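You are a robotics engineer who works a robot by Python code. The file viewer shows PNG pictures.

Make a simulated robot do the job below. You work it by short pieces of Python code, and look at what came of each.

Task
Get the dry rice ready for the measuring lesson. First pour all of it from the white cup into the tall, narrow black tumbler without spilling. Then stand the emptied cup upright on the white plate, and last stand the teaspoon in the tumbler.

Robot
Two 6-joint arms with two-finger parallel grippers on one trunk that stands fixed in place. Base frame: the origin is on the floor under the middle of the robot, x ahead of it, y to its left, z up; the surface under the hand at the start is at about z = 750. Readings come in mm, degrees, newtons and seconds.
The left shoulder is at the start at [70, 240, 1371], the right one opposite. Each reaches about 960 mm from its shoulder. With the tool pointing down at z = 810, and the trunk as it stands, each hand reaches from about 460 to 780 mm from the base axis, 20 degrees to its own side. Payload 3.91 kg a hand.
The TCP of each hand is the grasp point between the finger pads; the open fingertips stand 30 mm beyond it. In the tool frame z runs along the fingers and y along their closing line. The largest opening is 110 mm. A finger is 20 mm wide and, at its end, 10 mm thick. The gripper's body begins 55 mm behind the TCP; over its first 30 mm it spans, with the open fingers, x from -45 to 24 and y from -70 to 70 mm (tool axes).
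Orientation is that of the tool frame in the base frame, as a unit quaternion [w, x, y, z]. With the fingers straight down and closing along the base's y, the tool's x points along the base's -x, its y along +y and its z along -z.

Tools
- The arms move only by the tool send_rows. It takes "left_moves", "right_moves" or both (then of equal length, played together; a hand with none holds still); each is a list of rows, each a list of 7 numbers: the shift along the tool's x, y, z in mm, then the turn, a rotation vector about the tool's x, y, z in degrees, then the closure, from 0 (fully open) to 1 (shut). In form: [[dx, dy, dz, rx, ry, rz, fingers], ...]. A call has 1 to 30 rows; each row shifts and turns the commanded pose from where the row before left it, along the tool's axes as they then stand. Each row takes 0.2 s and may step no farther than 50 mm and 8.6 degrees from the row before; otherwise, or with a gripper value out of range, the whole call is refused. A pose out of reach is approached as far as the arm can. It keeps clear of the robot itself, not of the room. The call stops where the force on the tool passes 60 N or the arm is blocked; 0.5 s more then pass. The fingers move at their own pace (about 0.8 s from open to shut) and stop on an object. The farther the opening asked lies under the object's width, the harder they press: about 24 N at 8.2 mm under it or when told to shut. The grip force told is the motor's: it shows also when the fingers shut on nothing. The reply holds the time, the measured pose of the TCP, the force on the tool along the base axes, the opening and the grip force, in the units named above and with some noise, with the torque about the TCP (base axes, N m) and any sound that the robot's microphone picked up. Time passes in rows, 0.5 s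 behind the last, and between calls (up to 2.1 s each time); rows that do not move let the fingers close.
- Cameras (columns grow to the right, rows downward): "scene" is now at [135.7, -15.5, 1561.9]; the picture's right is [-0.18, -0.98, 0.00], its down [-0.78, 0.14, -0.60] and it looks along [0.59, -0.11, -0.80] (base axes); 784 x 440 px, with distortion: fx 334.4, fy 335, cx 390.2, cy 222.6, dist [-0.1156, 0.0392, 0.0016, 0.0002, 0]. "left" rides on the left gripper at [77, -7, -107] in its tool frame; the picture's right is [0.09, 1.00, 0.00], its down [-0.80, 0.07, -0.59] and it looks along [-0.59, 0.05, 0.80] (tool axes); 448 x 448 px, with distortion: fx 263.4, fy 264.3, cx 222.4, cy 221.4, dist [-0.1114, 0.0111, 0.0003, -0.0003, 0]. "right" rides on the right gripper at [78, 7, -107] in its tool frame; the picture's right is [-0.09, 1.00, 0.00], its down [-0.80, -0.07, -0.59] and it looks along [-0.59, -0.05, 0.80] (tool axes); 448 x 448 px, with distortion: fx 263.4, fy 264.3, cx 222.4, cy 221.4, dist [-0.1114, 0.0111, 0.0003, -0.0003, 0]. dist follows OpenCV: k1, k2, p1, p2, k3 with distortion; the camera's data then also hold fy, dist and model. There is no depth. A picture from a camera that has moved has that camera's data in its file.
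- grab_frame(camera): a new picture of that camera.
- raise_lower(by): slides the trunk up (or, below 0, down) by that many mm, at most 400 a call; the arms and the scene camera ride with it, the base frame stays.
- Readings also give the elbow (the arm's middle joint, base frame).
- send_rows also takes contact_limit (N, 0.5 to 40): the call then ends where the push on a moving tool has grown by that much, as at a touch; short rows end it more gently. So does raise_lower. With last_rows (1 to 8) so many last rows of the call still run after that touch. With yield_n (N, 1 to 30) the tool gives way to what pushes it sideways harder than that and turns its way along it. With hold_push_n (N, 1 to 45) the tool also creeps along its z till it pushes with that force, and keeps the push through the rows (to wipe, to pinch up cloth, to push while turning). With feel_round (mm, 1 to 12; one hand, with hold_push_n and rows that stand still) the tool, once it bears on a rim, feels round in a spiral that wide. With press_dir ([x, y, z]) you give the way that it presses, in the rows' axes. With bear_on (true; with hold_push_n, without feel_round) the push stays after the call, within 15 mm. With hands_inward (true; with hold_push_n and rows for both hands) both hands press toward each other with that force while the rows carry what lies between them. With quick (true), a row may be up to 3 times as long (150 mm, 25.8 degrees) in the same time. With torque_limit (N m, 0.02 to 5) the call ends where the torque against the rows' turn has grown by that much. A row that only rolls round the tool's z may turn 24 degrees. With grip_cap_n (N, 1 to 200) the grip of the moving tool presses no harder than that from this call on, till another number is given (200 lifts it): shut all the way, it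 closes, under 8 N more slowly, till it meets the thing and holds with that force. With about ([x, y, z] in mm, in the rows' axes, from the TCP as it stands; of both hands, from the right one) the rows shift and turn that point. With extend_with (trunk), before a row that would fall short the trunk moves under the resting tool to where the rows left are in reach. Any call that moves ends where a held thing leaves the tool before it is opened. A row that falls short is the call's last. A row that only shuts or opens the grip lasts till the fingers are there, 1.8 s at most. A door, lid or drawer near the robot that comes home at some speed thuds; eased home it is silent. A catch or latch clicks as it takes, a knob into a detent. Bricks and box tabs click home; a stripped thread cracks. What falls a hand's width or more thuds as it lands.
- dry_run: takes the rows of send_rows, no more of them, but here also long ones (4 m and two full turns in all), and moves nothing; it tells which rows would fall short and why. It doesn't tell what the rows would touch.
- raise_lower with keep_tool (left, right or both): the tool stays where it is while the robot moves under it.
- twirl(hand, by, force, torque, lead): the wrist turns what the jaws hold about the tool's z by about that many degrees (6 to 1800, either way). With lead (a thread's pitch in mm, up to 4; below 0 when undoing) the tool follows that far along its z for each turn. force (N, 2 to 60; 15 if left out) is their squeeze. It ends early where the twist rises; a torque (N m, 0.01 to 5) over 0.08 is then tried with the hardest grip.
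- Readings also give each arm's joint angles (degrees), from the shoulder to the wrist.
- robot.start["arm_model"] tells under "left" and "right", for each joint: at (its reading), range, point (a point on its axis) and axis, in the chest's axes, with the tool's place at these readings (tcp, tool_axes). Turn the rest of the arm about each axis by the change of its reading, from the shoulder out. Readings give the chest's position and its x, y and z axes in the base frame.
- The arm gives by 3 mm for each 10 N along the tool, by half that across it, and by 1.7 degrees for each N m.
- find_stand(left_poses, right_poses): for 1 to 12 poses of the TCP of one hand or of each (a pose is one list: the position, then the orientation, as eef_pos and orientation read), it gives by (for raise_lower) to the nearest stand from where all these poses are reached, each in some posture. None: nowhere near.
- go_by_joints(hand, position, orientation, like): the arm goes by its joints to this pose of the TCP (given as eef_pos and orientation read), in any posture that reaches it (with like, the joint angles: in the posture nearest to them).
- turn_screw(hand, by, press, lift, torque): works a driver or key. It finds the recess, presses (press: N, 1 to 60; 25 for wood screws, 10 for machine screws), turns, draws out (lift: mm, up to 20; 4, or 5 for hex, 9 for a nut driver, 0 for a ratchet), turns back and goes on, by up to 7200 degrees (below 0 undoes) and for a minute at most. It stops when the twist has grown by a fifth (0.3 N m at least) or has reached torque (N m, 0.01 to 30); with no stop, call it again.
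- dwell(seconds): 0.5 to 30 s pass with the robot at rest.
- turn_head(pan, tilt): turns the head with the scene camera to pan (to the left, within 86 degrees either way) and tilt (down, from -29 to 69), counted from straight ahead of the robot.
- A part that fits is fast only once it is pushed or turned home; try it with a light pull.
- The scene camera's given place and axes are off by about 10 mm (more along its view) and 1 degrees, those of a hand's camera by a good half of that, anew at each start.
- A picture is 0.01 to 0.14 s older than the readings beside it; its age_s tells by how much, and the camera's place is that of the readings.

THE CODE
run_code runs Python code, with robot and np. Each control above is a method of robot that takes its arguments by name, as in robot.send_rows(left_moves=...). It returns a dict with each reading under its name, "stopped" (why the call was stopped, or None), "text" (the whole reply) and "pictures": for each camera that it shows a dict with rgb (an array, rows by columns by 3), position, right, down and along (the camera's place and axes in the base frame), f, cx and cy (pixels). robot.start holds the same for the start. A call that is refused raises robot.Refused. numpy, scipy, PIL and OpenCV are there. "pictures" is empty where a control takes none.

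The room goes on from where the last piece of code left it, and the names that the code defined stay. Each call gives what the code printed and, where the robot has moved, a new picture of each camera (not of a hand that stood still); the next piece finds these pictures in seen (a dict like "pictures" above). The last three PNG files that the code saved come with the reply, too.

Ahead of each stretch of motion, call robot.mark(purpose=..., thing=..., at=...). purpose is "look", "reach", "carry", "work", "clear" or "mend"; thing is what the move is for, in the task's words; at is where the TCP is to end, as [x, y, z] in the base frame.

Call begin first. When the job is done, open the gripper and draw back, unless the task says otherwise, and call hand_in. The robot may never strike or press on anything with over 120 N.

Request:
begin()

```text
The code runs in /workdir/runs/start0.
time_s: 0.0
left_eef_pos: [450.7, 377.5, 1172.3]
left_orientation: [0.001, 0.0, 1.0, 0.001]
left_ft_force: [1.3, -0.3, 0.7]
left_torque: [0.02, 0.0, 0.02]
left_gripper_width: 109.9
left_finger_force: 0.0
left_joint angles: [-29.7, 142.5, 0.0, 123.5, 119.6, -37.4, 33.6]
left_elbow: [245.1, 487.9, 1644.0]
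right_eef_pos: [444.0, -370.5, 1175.3]
right_orientation: [0.0, 0.0, 1.0, 0.001]
right_ft_force: [0.0, -0.1, 0.2]
right_torque: [-0.02, -0.01, -0.02]
right_gripper_width: 109.9
right_finger_force: 0.0
right_joint angles: [-29.2, 143.5, 0.0, 125.2, 119.3, -36.4, 35.1]
right_elbow: [247.3, -483.9, 1648.6]
trunk travel left (down, up): [-866.0, 74.0]
chest position: [2.1, -1.1, 1370.7]
chest axes: [[1.0, -0.0006, -0.0026], [0.0006, 1.0, 0.0], [0.0026, 0.0, 1.0]]
head pan, tilt: [-10.4, 52.8]
at 0 s; pictures: scene, right, left
```

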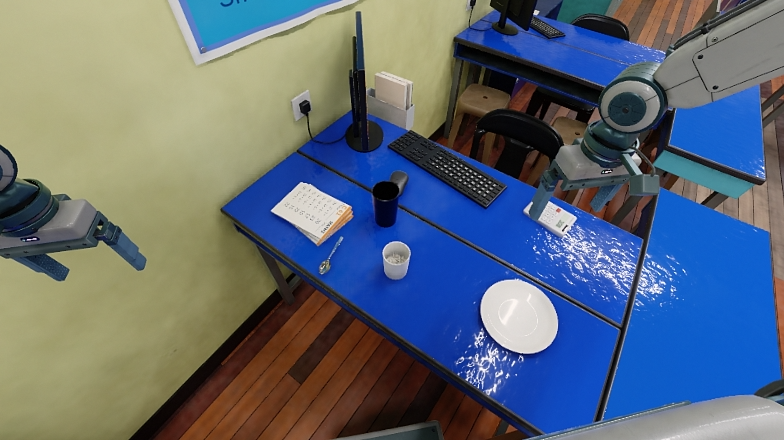

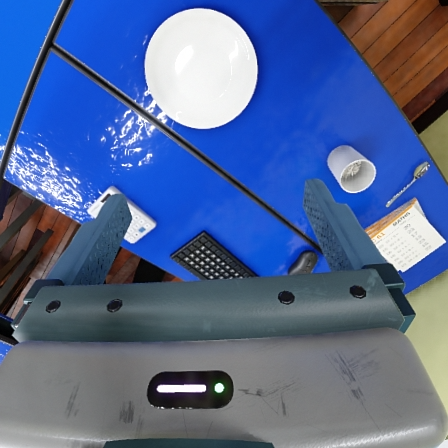

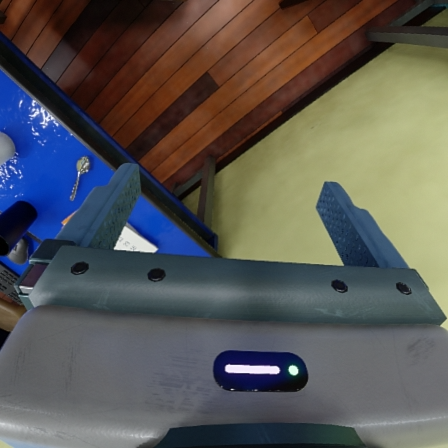

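```python
import cv2, json
from PIL import Image
s=robot.start
print(s.keys())
for k,v in s['pictures'].items():
    print(k,{a:b for a,b in v.items() if a!='rgb'}, v['rgb'].shape)
print(s['arm_model'])
def crop(p,x0,y0,x1,y1,sc,name):
    im=p['rgb'] if isinstance(p,dict) else p
    c=cv2.resize(im[y0:y1,x0:x1],None,fx=sc,fy=sc,interpolation=cv2.INTER_CUBIC)
    Image.fromarray(c).save(name)
P0=s['pictures']
crop(P0['scene'],300,160,440,300,7,'a.png')
crop(P0['right'],300,120,448,290,6,'b.png')
crop(P0['left'],0,110,130,280,6,'c.png')
```

```text
dict_keys(['stopped', 'text', 'time_s', 'left_eef_pos', 'left_orientation', 'left_ft_force', 'left_torque', 'left_gripper_width', 'left_finger_force', 'left_joint angles', 'left_elbow', 'right_eef_pos', 'right_orientation', 'right_ft_force', 'right_torque', 'right_gripper_width', 'right_finger_force', 'right_joint angles', 'right_elbow', 'trunk travel left (down, up)', 'chest position', 'chest axes', 'head pan, tilt', 'pictures', 'arm_model'])
scene {'position': array([ 135.7,  -15.5, 1561.9]), 'right': array([-1.804e-01, -9.836e-01,  5.000e-04]), 'down': array([-0.7846,  0.1436, -0.6032]), 'along': array([ 0.5932, -0.1092, -0.7976]), 'f': 334.4, 'cx': 390.2, 'cy': 222.6, 'fy': 335.0, 'dist': array([-0.1156,  0.0392,  0.0016,  0.0002,  0.    ]), 'model': 'radial', 'age_s': 0.019} (440, 784, 3)
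right {'position': array([ 363.9, -364. , 1281.9]), 'right': array([ 8.780e-02,  9.961e-01, -2.000e-04]), 'down': array([ 0.8007, -0.0705,  0.595 ]), 'along': array([ 0.5927, -0.0523, -0.8038]), 'f': 263.4, 'cx': 222.4, 'cy': 221.4, 'fy': 264.3, 'dist': array([-0.1114,  0.0111,  0.0003, -0.0003,  0.    ]), 'model': 'radial', 'age_s': 0.033} (448, 448, 3)
left {'position': array([ 373.1,  371. , 1279.7]), 'right': array([-8.770e-02,  9.961e-01, -1.000e-04]), 'down': array([0.8021, 0.0706, 0.593 ]), 'along': array([ 0.5907,  0.0518, -0.8052]), 'f': 263.4, 'cx': 222.4, 'cy': 221.4, 'fy': 264.3, 'dist': array([-0.1114,  0.0111,  0.0003, -0.0003,  0.    ]), 'model': 'radial', 'age_s': 0.036} (448, 448, 3)
{'left': {'at': [-29.71, 142.47, 0.0, 123.48, 119.56, -37.42, 33.6], 'range': [[-66.0, 170.0], [-23.0, 147.0], [0.0, 0.0], [2.0, 144.0], [-164.0, 164.0], [-115.0, 115.0], [-172.0, 172.0]], 'point': [[66.4, 165.8, 0.9], [66.4, 240.0, 0.9], [114.5, 314.9, 85.7], [244.2, 489.7, 273.8], [319.1, 461.2, 188.7], [443.8, 378.9, -5.2], [444.1, 378.9, -60.2]], 'axis': [[0.0, -1.0, 0.0], [0.8699, 0.0, -0.4933], [0.0, 0.0, 0.0], [-0.3005, 0.793, -0.5299], [-0.5097, 0.336, 0.792], [-0.553, -0.8332, -0.0024], [-0.0044, 0.0001, 1.0]], 'slides': [False, False, False, False, False, False, False], 'tcp': [444.7, 378.9, -195.2], 'tool_axes': [[-1.0, -0.0004, -0.0044], [-0.0004, 1.0, -0.0001], [0.0044, -0.0001, -1.0]]}, 'right': {'at': [-29.18, 143.51, 0.0, 125.2, 119.34, -36.39, 35.12], 'range': [[-66.0, 170.0], [-23.0, 147.0], [0.0, 0.0], [2.0, 144.0], [-164.0, 164.0], [-115.0, 115.0], [-172.0, 172.0]], 'point': [[66.4, -165.8, 0.9], [66.4, -240.0, 0.9], [114.4, -313.2, 87.3], [243.9, -483.9, 279.4], [316.7, -454.1, 192.9], [436.6, -370.2, -3.4], [436.9, -370.1, -58.4]], 'axis': [[0.0, -1.0,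 0.0], [-0.8744, 0.0, 0.4852], [0.0, 0.0, 0.0], [0.2886, 0.804, 0.52], [0.4896, 0.3428, -0.8017], [0.5758, -0.8176, 0.002], [0.0056, 0.0014, -1.0]], 'slides': [False, False, False, False, False, False, False], 'tcp': [437.6, -369.9, -193.4], 'tool_axes': [[-1.0, -0.0006, -0.0056], [-0.0007, 1.0, 0.0014], [0.0056, 0.0014, -1.0]]}}
at 0 s; pictures: a.png, b.png, c.png
```

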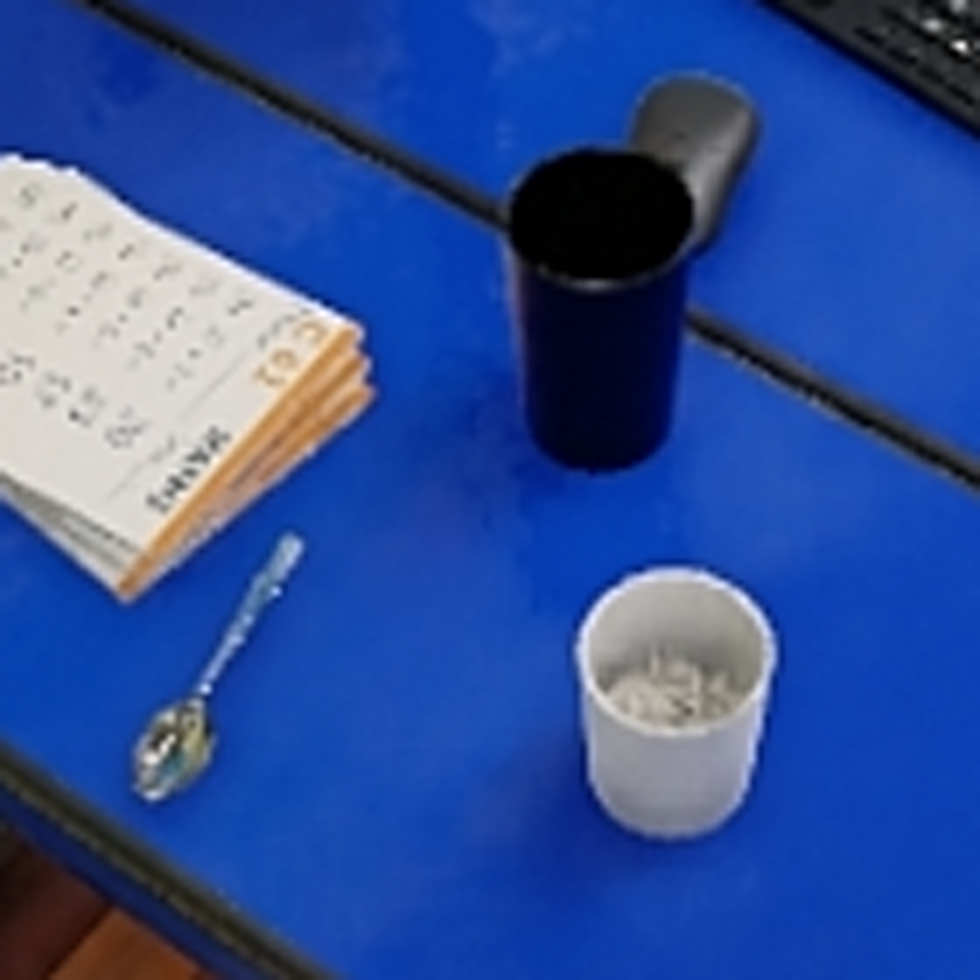

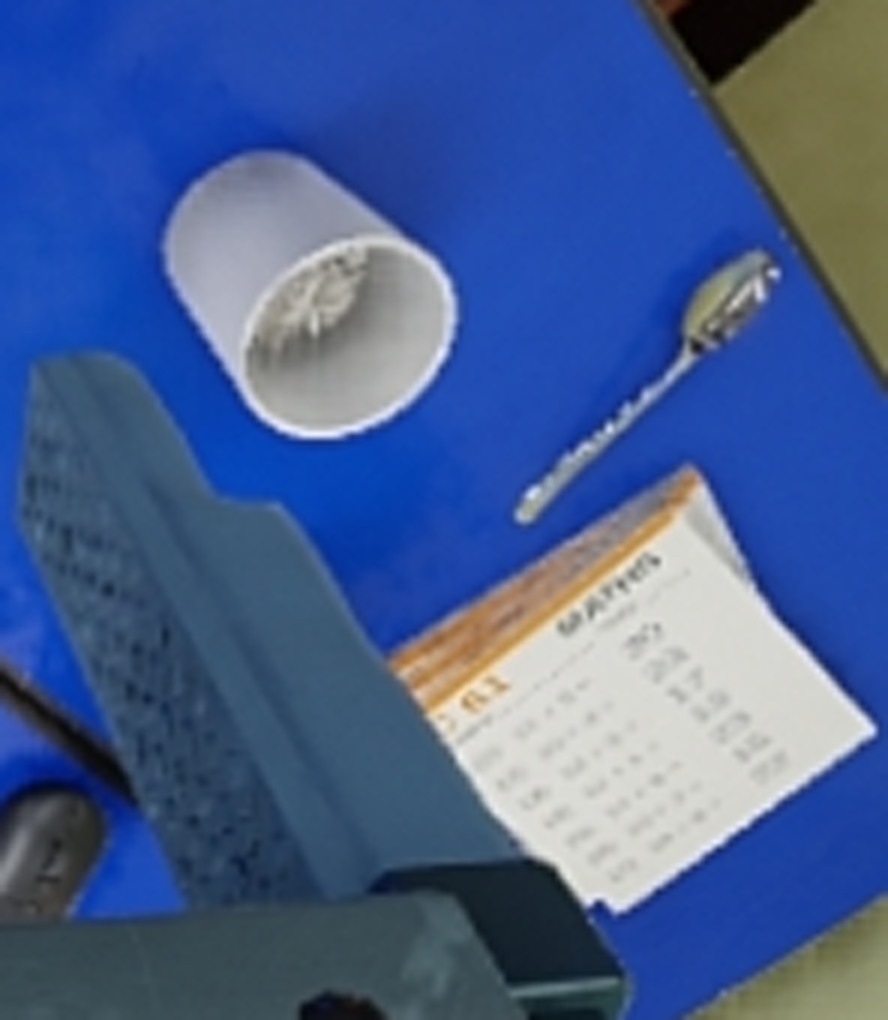

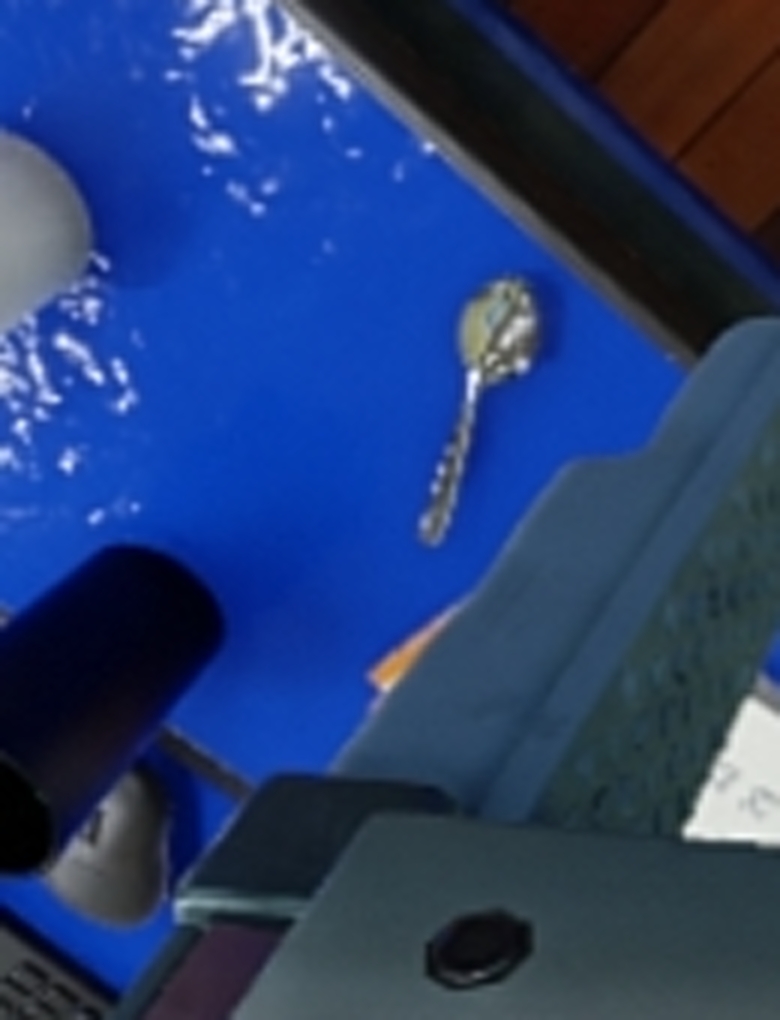

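```python
from scipy.spatial.transform import Rotation as R
from scipy.optimize import least_squares
np.set_printoptions(precision=2,suppress=True,linewidth=150)
def K(p): return np.array([[p['f'],0,p['cx']],[0,p.get('fy',p['f']),p['cy']],[0,0,1]])
def Rc(p): return np.array([p['right'],p['down'],p['along']],float)
def ray(p,u,v):
    n=cv2.undistortPointsIter(np.array([[[u,v]]],float),K(p),np.array(p['dist'],float),None,None,(3,50,1e-9))[0,0]
    d=Rc(p).T@np.array([n[0],n[1],1]); return np.array(p['position'],float),d/np.linalg.norm(d)
def onz(p,u,v,z):
    o,d=ray(p,u,v); return o+d*(z-o[2])/d[2]
def proj(p,X):
    X=np.atleast_2d(np.array(X,float)); c=(X-p['position'])@Rc(p).T
    return cv2.projectPoints(c,np.zeros(3),np.zeros(3),K(p),np.array(p['dist'],float))[0][:,0]
def tri(obs):
    A=np.zeros((3,3));b=np.zeros(3);rs=[]
    for p,u,v in obs:
        o,d=ray(p,u,v);M=np.eye(3)-np.outer(d,d);A+=M;b+=M@o;rs.append((o,M))
    X=np.linalg.solve(A,b); return X,[round(float(np.linalg.norm(M@(X-o))),1) for o,M in rs]
def cp(x0,y0,sc): return lambda u,v:(x0+(u+.5)/sc-.5,y0+(v+.5)/sc-.5)
a=cp(300,160,7);b=cp(300,120,6);c=cp(0,110,6)
S,Rr,L=P0['scene'],P0['right'],P0['left']
print('handle end',tri([(S,*a(293,537)),(Rr,*b(520,520)),(L,*c(430,545))]))
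print('handle end RL',tri([(Rr,*b(520,520)),(L,*c(430,545))]))
print('bowl tip',tri([(S,*a(146,800)),(Rr,*b(776,256)),(L,*c(512,276))]))
print('bowl tip RL',tri([(Rr,*b(776,256)),(L,*c(512,276))]))
print('neck',tri([(S,*a(201,697)),(Rr,*b(690,352)),(L,*c(476,380))]))
print('cup rim c',tri([(S,*a(677,651)),(Rr,*b(349,337))]))
print('book corner',tri([(S,*a(124,588)),(Rr,*b(700,490))]))
print('plate c',tri([(S,519,316),(Rr,201,68)]))
for z in (740,750): 
  print('cup base front',onz(S,*a(672,838),z),'tumbler base front',onz(S,*a(598,472),z))
crop(S,460,260,580,370,8,'a.png')
crop(Rr,130,0,280,140,7,'b.png')
crop(S,190,0,700,440,2.5,'c.png')
```

```text
handle end (array([740.05,  23.37, 736.38]), [12.1, 12.1, 1.2])
handle end RL (array([744.82,  22.02, 739.93]), [6.0, 6.0])
bowl tip (array([614.74,  91.51, 747.72]), [11.3, 13.5, 3.4])
bowl tip RL (array([619.11,  89.37, 751.19]), [8.0, 8.0])
neck (array([657.22,  67.55, 747.6 ]), [10.1, 11.5, 2.1])
cup rim c (array([ 606.01, -115.75,  813.44]), [11.6, 11.6])
book corner (array([726.75,  99.33, 739.25]), [13.7, 13.7])
plate c (array([ 406.51, -414.63,  705.51]), [8.5, 8.5])
cup base front [ 553.26 -107.45  740.  ] tumbler base front [ 733.3  -109.39  740.  ]
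cup base front [ 548.18 -106.33  750.  ] tumbler base front [ 726.03 -108.25  750.  ]
at 0 s; pictures: a.png, b.png, c.png
```

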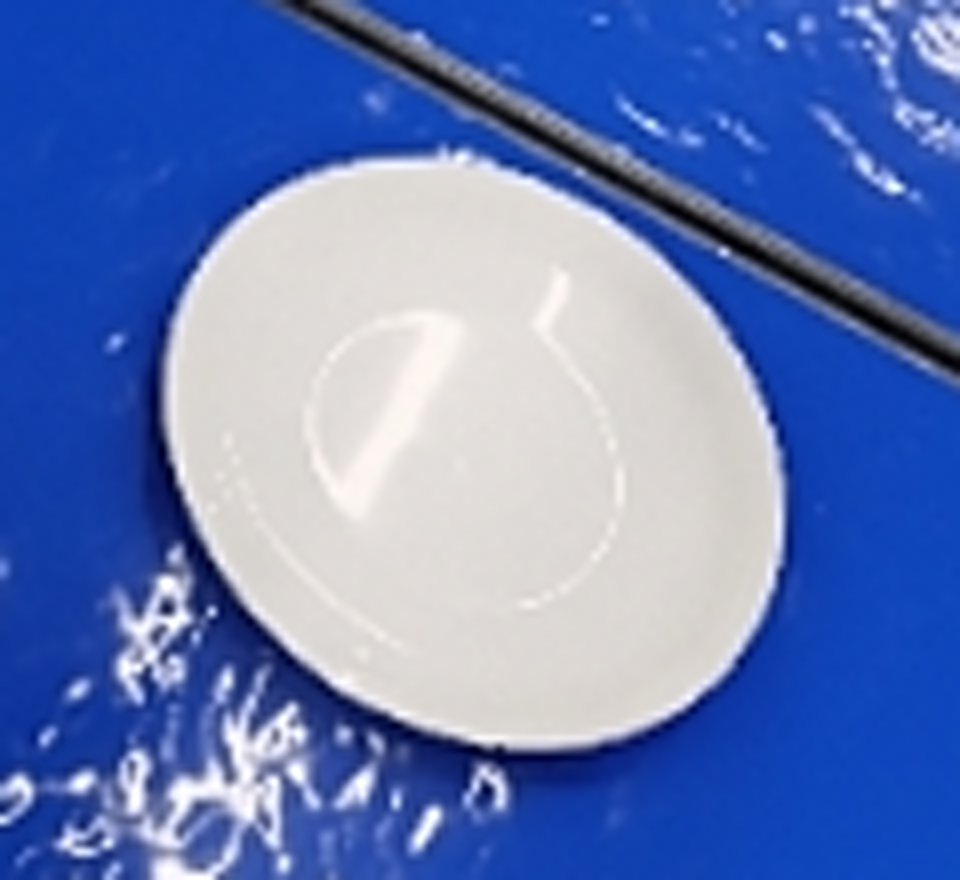

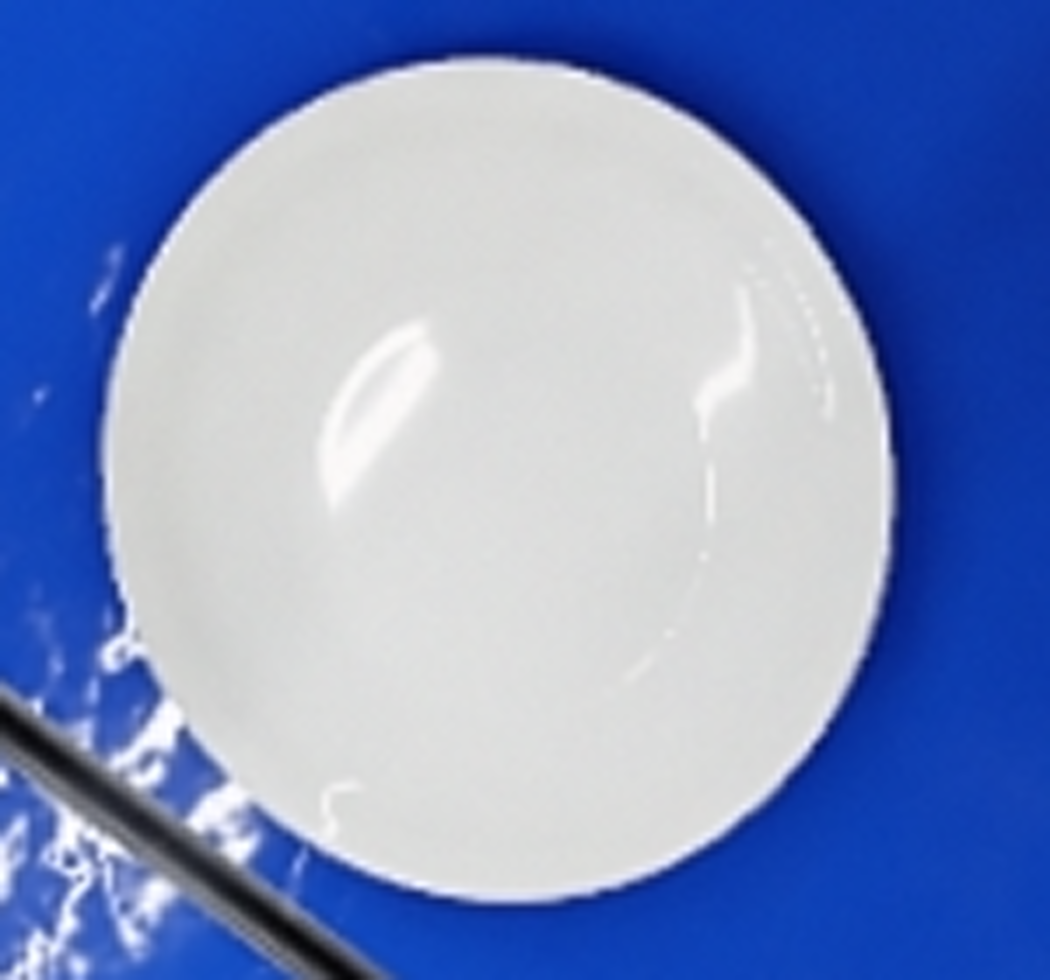

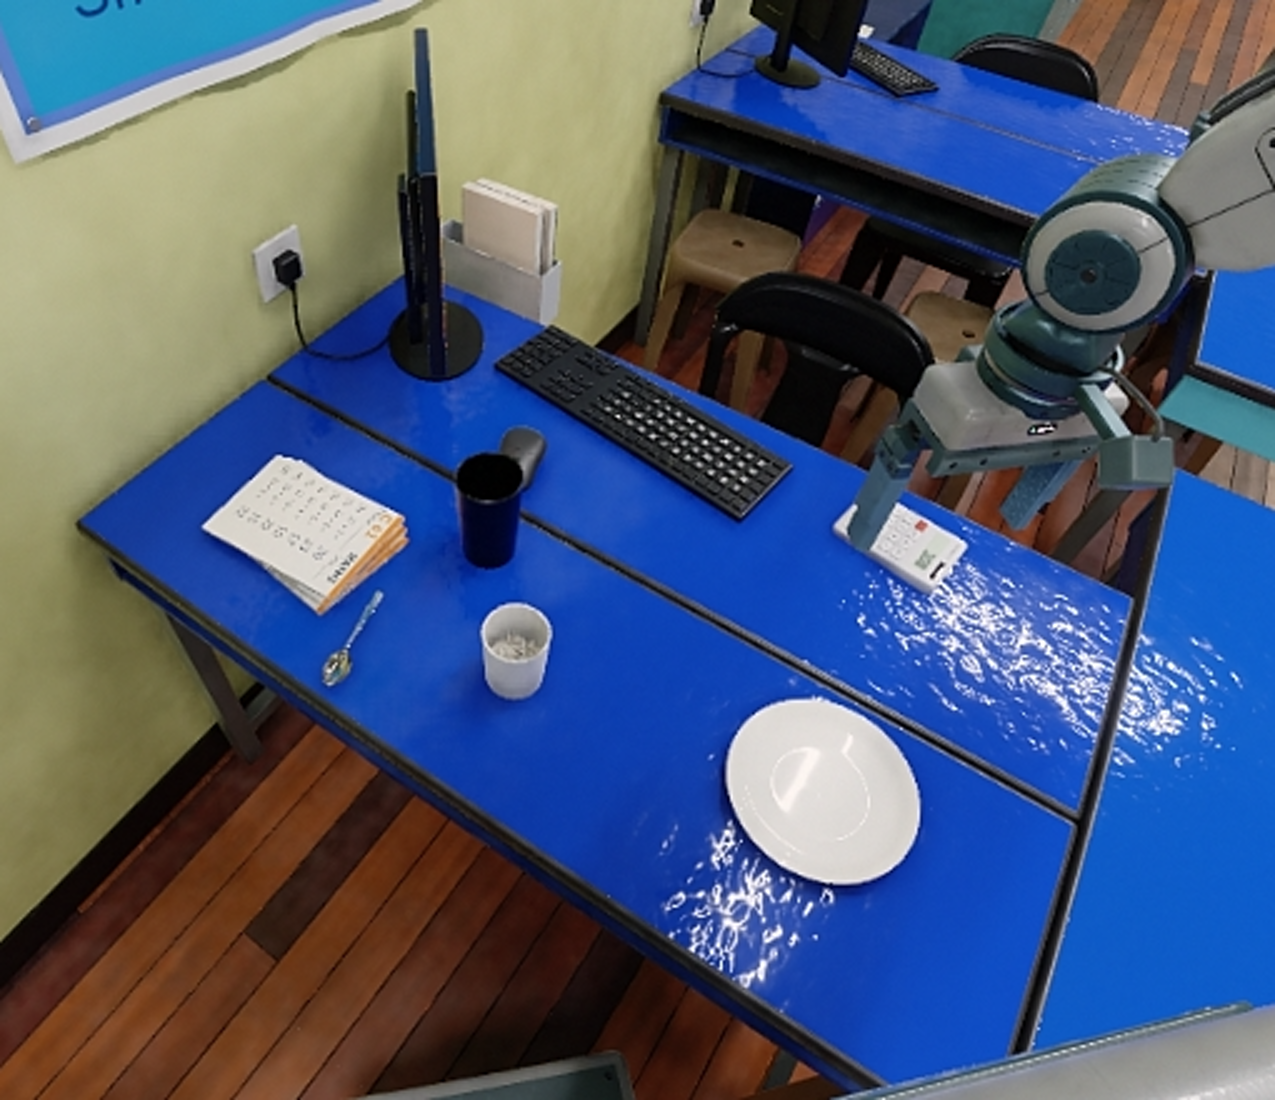

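```python
def avg(cam,n=6):
    ims=[];pos=[];ax=[]
    for i in range(n):
        r=robot.grab_frame(camera=cam);p=r['pictures'][cam];ims.append(p['rgb'].astype(float));pos.append(p['position']);ax.append(Rc(p))
    q=dict(p);q['rgb']=np.clip(np.mean(ims,0)+.5,0,255).astype(np.uint8);q['position']=np.mean(pos,0)
    M=np.mean(ax,0);U,_,Vt=np.linalg.svd(M);M=U@Vt;q['right'],q['down'],q['along']=M
    q['cam']=cam;q['r']={k:v for k,v in r.items() if k!='pictures'};q['sd']=np.std(pos,0)
    return q
S0,R0,L0=avg('scene'),avg('right'),avg('left')
print(R0['r'],R0['sd'],R0['position'],L0['position'],S0['position'])
crop(R0,0,0,448,448,2.5,'a.png');crop(L0,0,0,448,448,2.5,'b.png');crop(S0,0,0,784,440,2,'c.png')
```

```text
{'stopped': None, 'text': 'taken', 'taken': ''} [0. 0. 0.] [ 363.9 -364.  1281.9] [ 373.1  371.  1279.7] [ 135.7  -15.5 1561.9]
at 0 s; pictures: a.png, b.png, c.png
```

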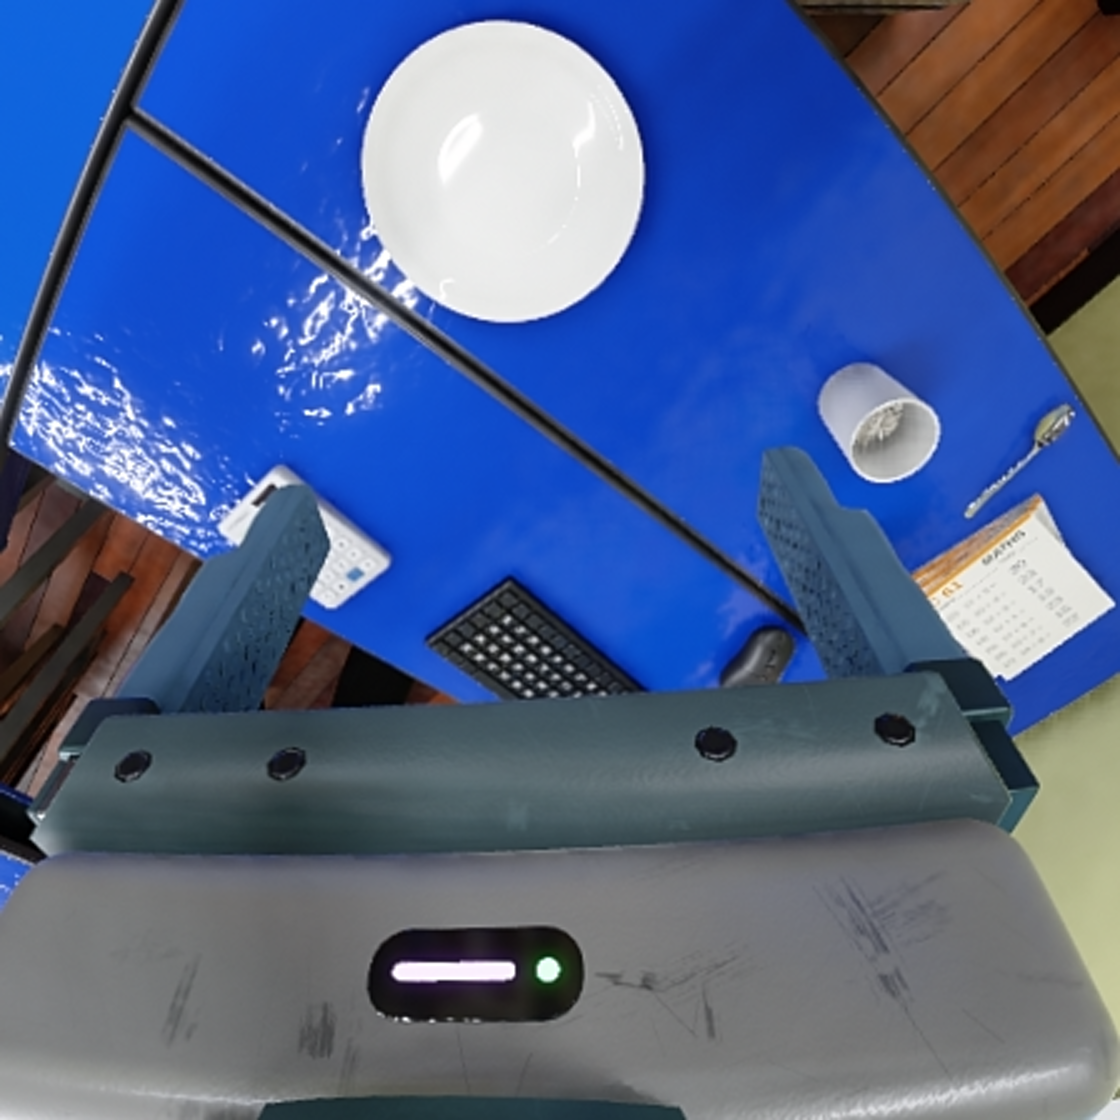

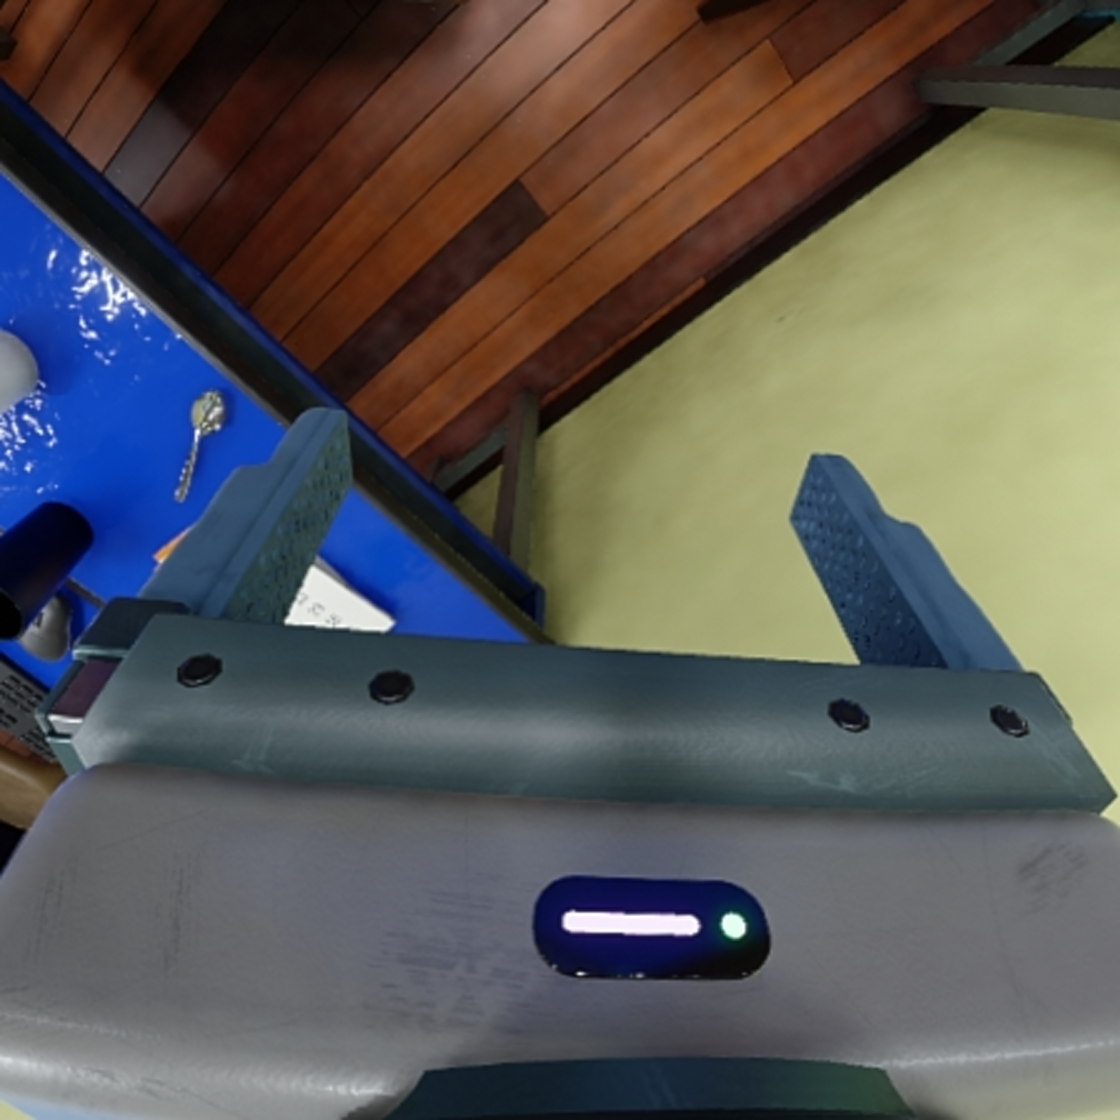

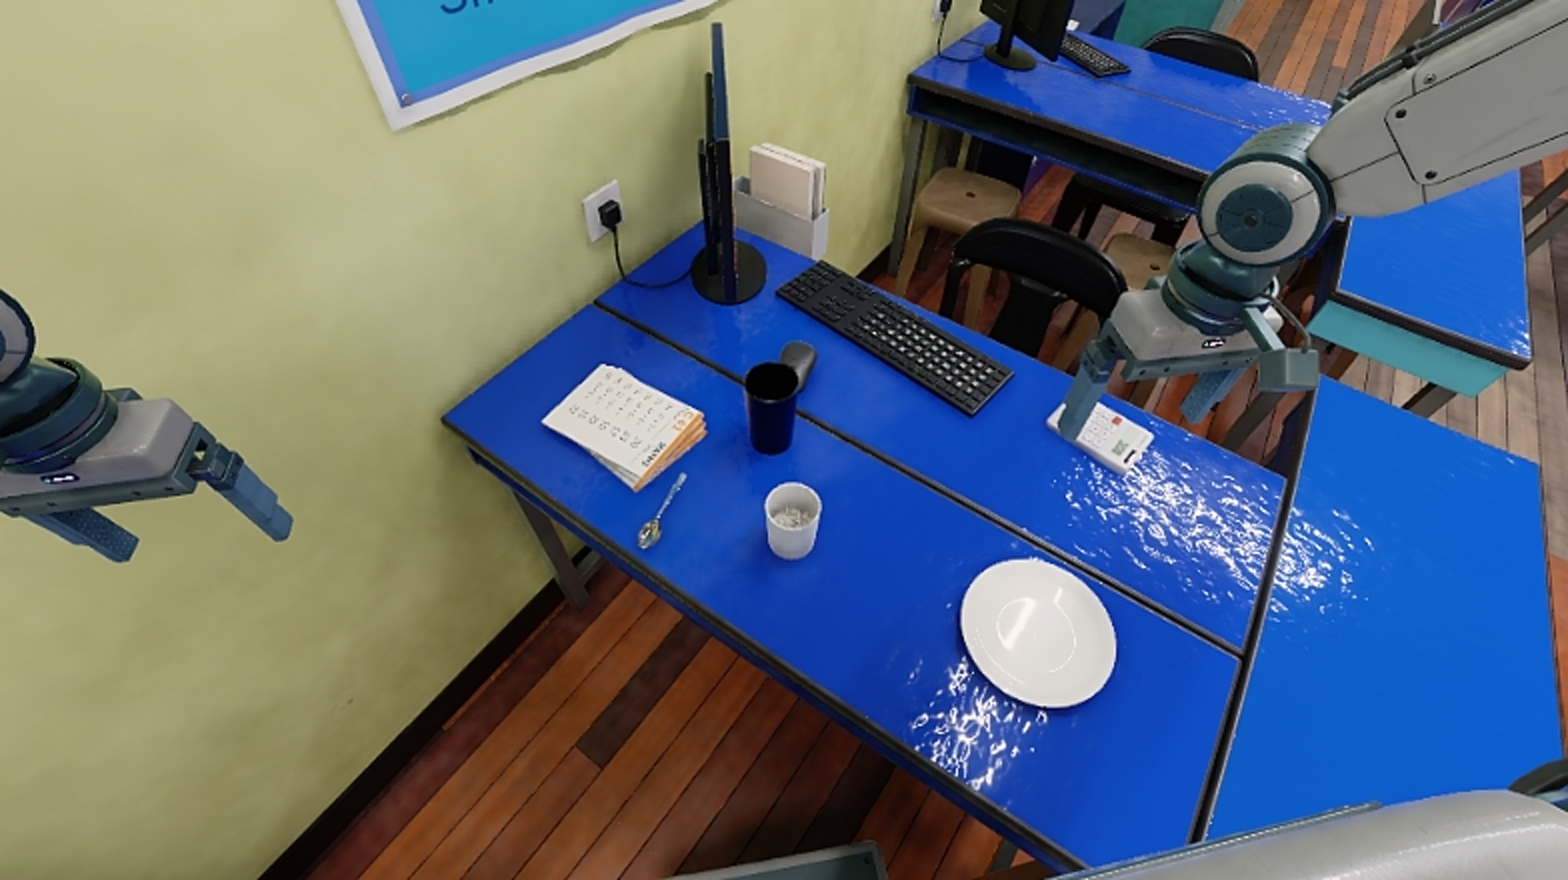

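```python
def tile(items,name,cols=3,sz=400,half=20,marks=None):
    # items: (pic,u,v) centre integer; draws ticks
    ts=[]
    for it in items:
        p,u,v=it[:3];u=int(round(u));v=int(round(v))
        im=cv2.copyMakeBorder(p['rgb'],60,60,60,60,cv2.BORDER_CONSTANT)
        c=im[v+60-half:v+60+half,u+60-half:u+60+half];sc=sz/(2*half)
        c=cv2.resize(c,(sz,sz),interpolation=cv2.INTER_CUBIC)
        c=(255*(c/255.)**0.75).astype(np.uint8)
        for m in (it[3] if len(it)>3 else []):
            cv2.circle(c,(int((m[0]-u+half+.5)*sc),int((m[1]-v+half+.5)*sc)),3,(255,0,0),-1)
        ts.append(c)
    while len(ts)%cols: ts.append(np.zeros((sz,sz,3),np.uint8))
    Image.fromarray(np.vstack([np.hstack(ts[i:i+cols]) for i in range(0,len(ts),cols)])).save(name)
    its=[(int(round(i[1])),int(round(i[2]))) for i in items]
    def back(x,y):
        k=int(y//sz)*cols+int(x//sz);u,v=its[k];sc=sz/(2*half)
        return (u-half+(x%sz)/sc-.5,v-half+(y%sz)/sc-.5)
    return back
def Q(q): return R.from_quat([q[1],q[2],q[3],q[0]]).as_matrix()
def toq(M):
    q=R.from_matrix(M).as_quat();return [float(q[3]),float(q[0]),float(q[1]),float(q[2])]
T0={h:(np.array(s[h+'_eef_pos'],float),Q(s[h+'_orientation'])) for h in('left','right')}
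tips=np.array([[10,-55,30],[-10,-55,30],[10,55,30],[-10,55,30]],float)
pr=proj(R0,T0['right'][0]+tips@T0['right'][1].T);pl=proj(L0,T0['left'][0]+tips@T0['left'][1].T)
print(pr,pl)
bk1=tile([(R0,122,208,pr),(R0,312,192,pr),(L0,132,178,pl),(L0,326,195,pl)],'a.png',cols=2,sz=600,half=25)
ps=np.vstack([proj(S0,T0[h][0]+tips@T0[h][1].T) for h in T0]);print(ps)
bk2=tile([(S0,58,270,ps),(S0,135,260,ps),(S0,538,208,ps),(S0,600,200,ps)],'b.png',cols=2,sz=600,half=20)
```

```text
[[130.14 186.29]
 [139.06 213.77]
 [317.16 171.72]
 [313.42 201.15]] [[127.96 167.71]
 [131.63 197.57]
 [315.72 182.87]
 [306.76 210.78]]
[[135.68 263.98]
 [139.06 252.94]
 [ 63.72 274.69]
 [ 69.04 263.34]
 [592.5  198.7 ]
 [586.53 190.23]
 [535.73 207.05]
 [530.62 198.06]]
at 0 s; pictures: a.png, b.png
```

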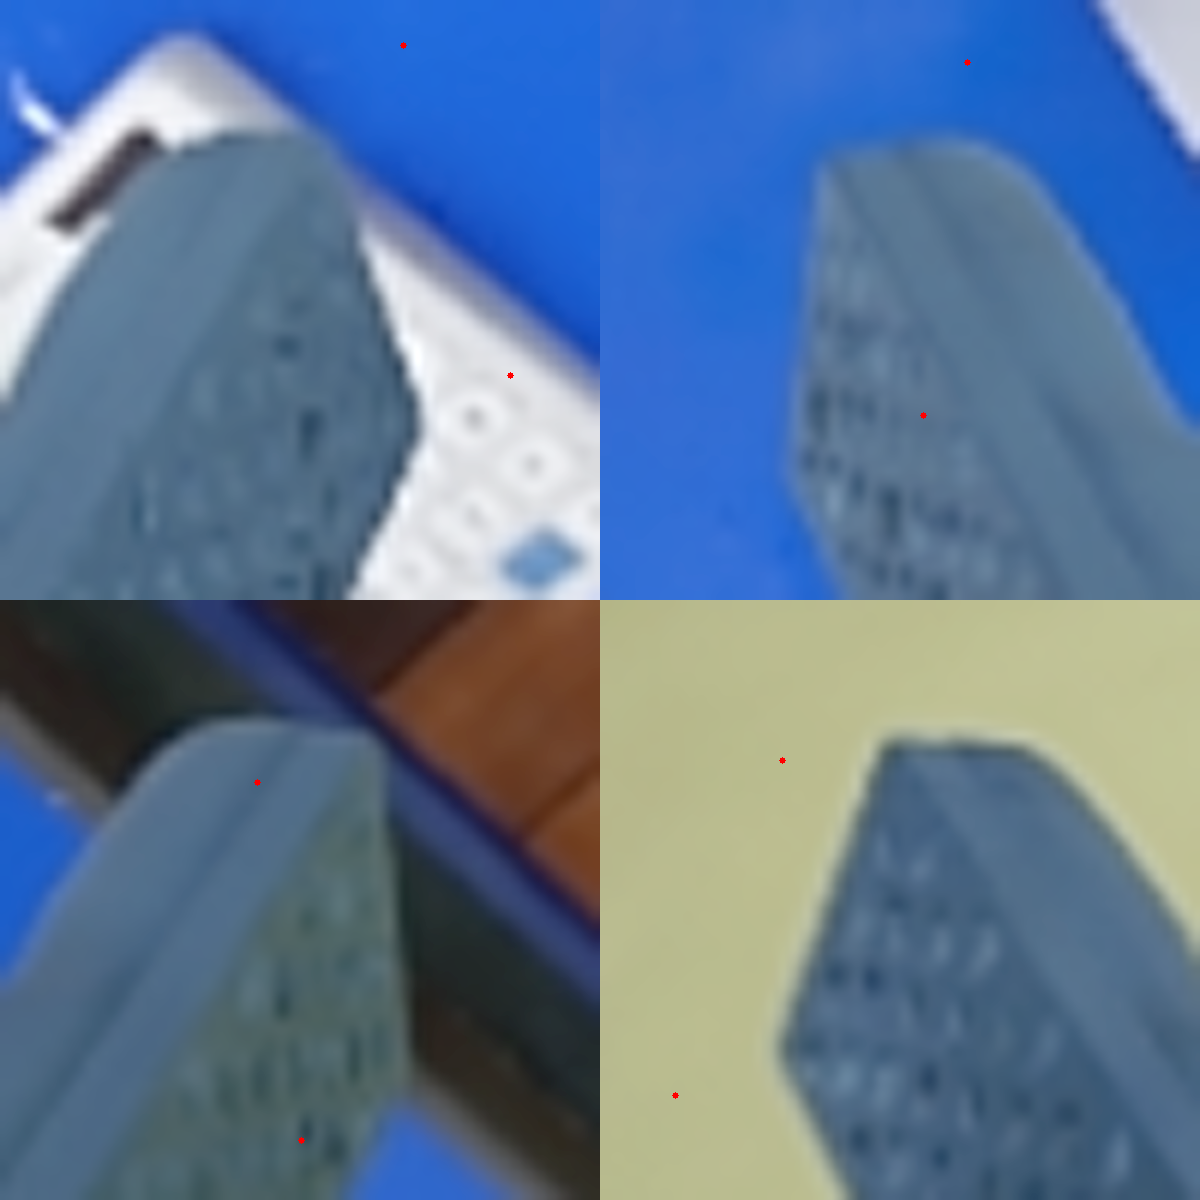

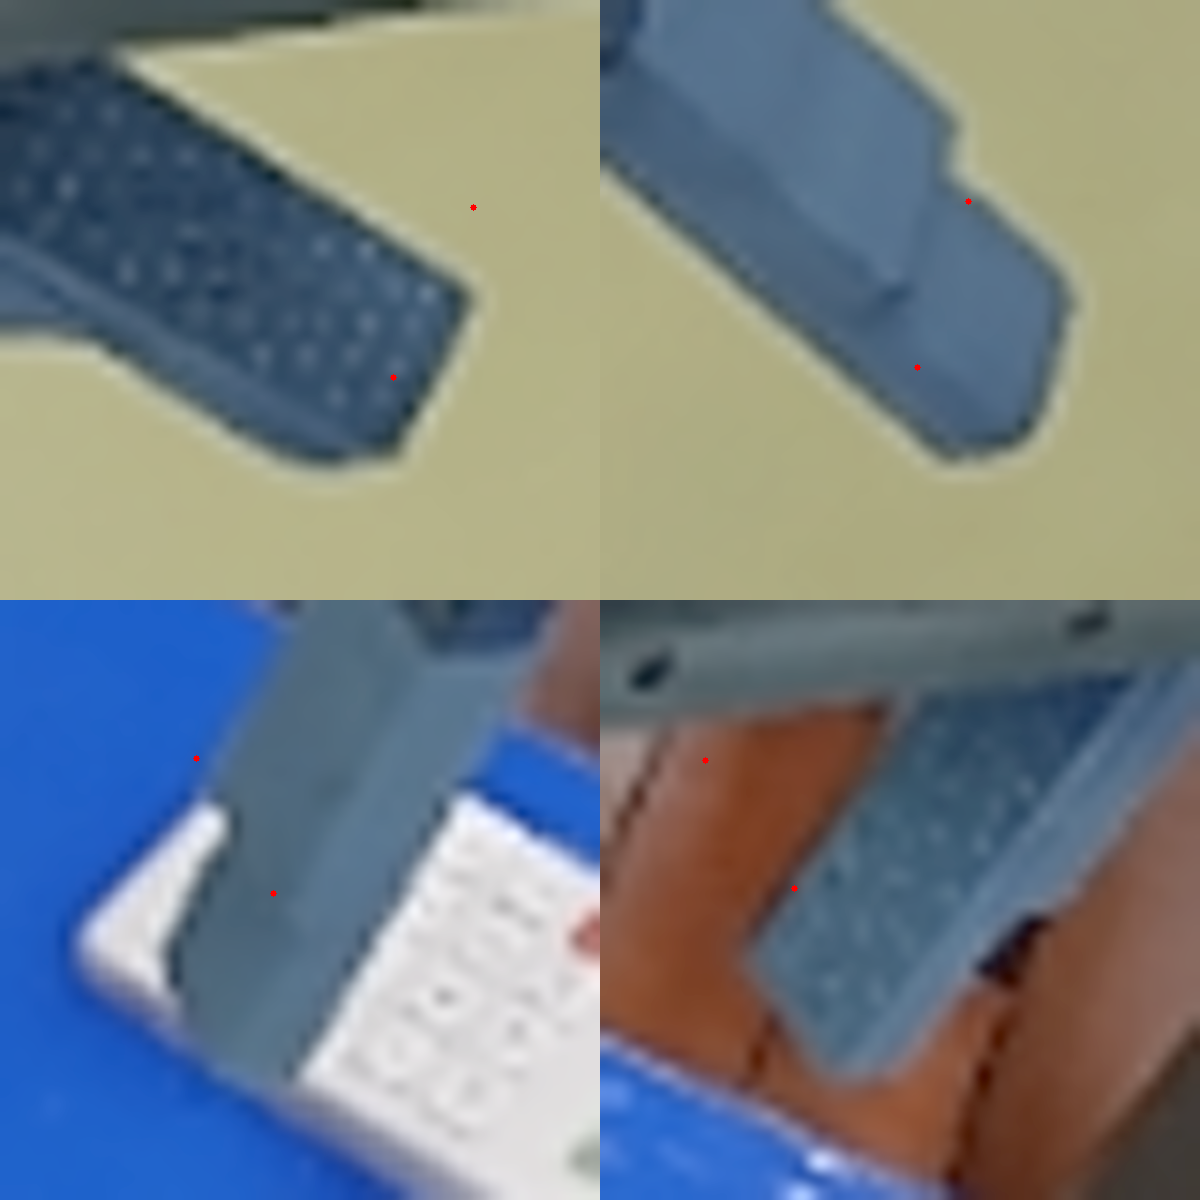

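```python
bk3=tile([(S0,486,207),(R0,204,231),(S0,507,187),(R0,170,256),(S0,621,329),(R0,51,45),(S0,643,239),(R0,4,177),(S0,271,211),(R0,440,242),(L0,157,249),(S0,318,244),(R0,416,199),(S0,351,208),(L0,62,223),(R0,400,270)],'a.png',cols=4,sz=300,half=10)
bk4=tile([(R0,53,306),(R0,114,305),(R0,286,297),(R0,358,292),(L0,79,268),(L0,156,274),(L0,339,286),(L0,403,288),(R0,219,387),(L0,293,370),(S0,301,182),(S0,222,209)],'b.png',cols=4,sz=300,half=15)
crop(S0,540,140,660,210,10,'c.png')
```

```text
at 0 s; pictures: a.png, b.png, c.png
```

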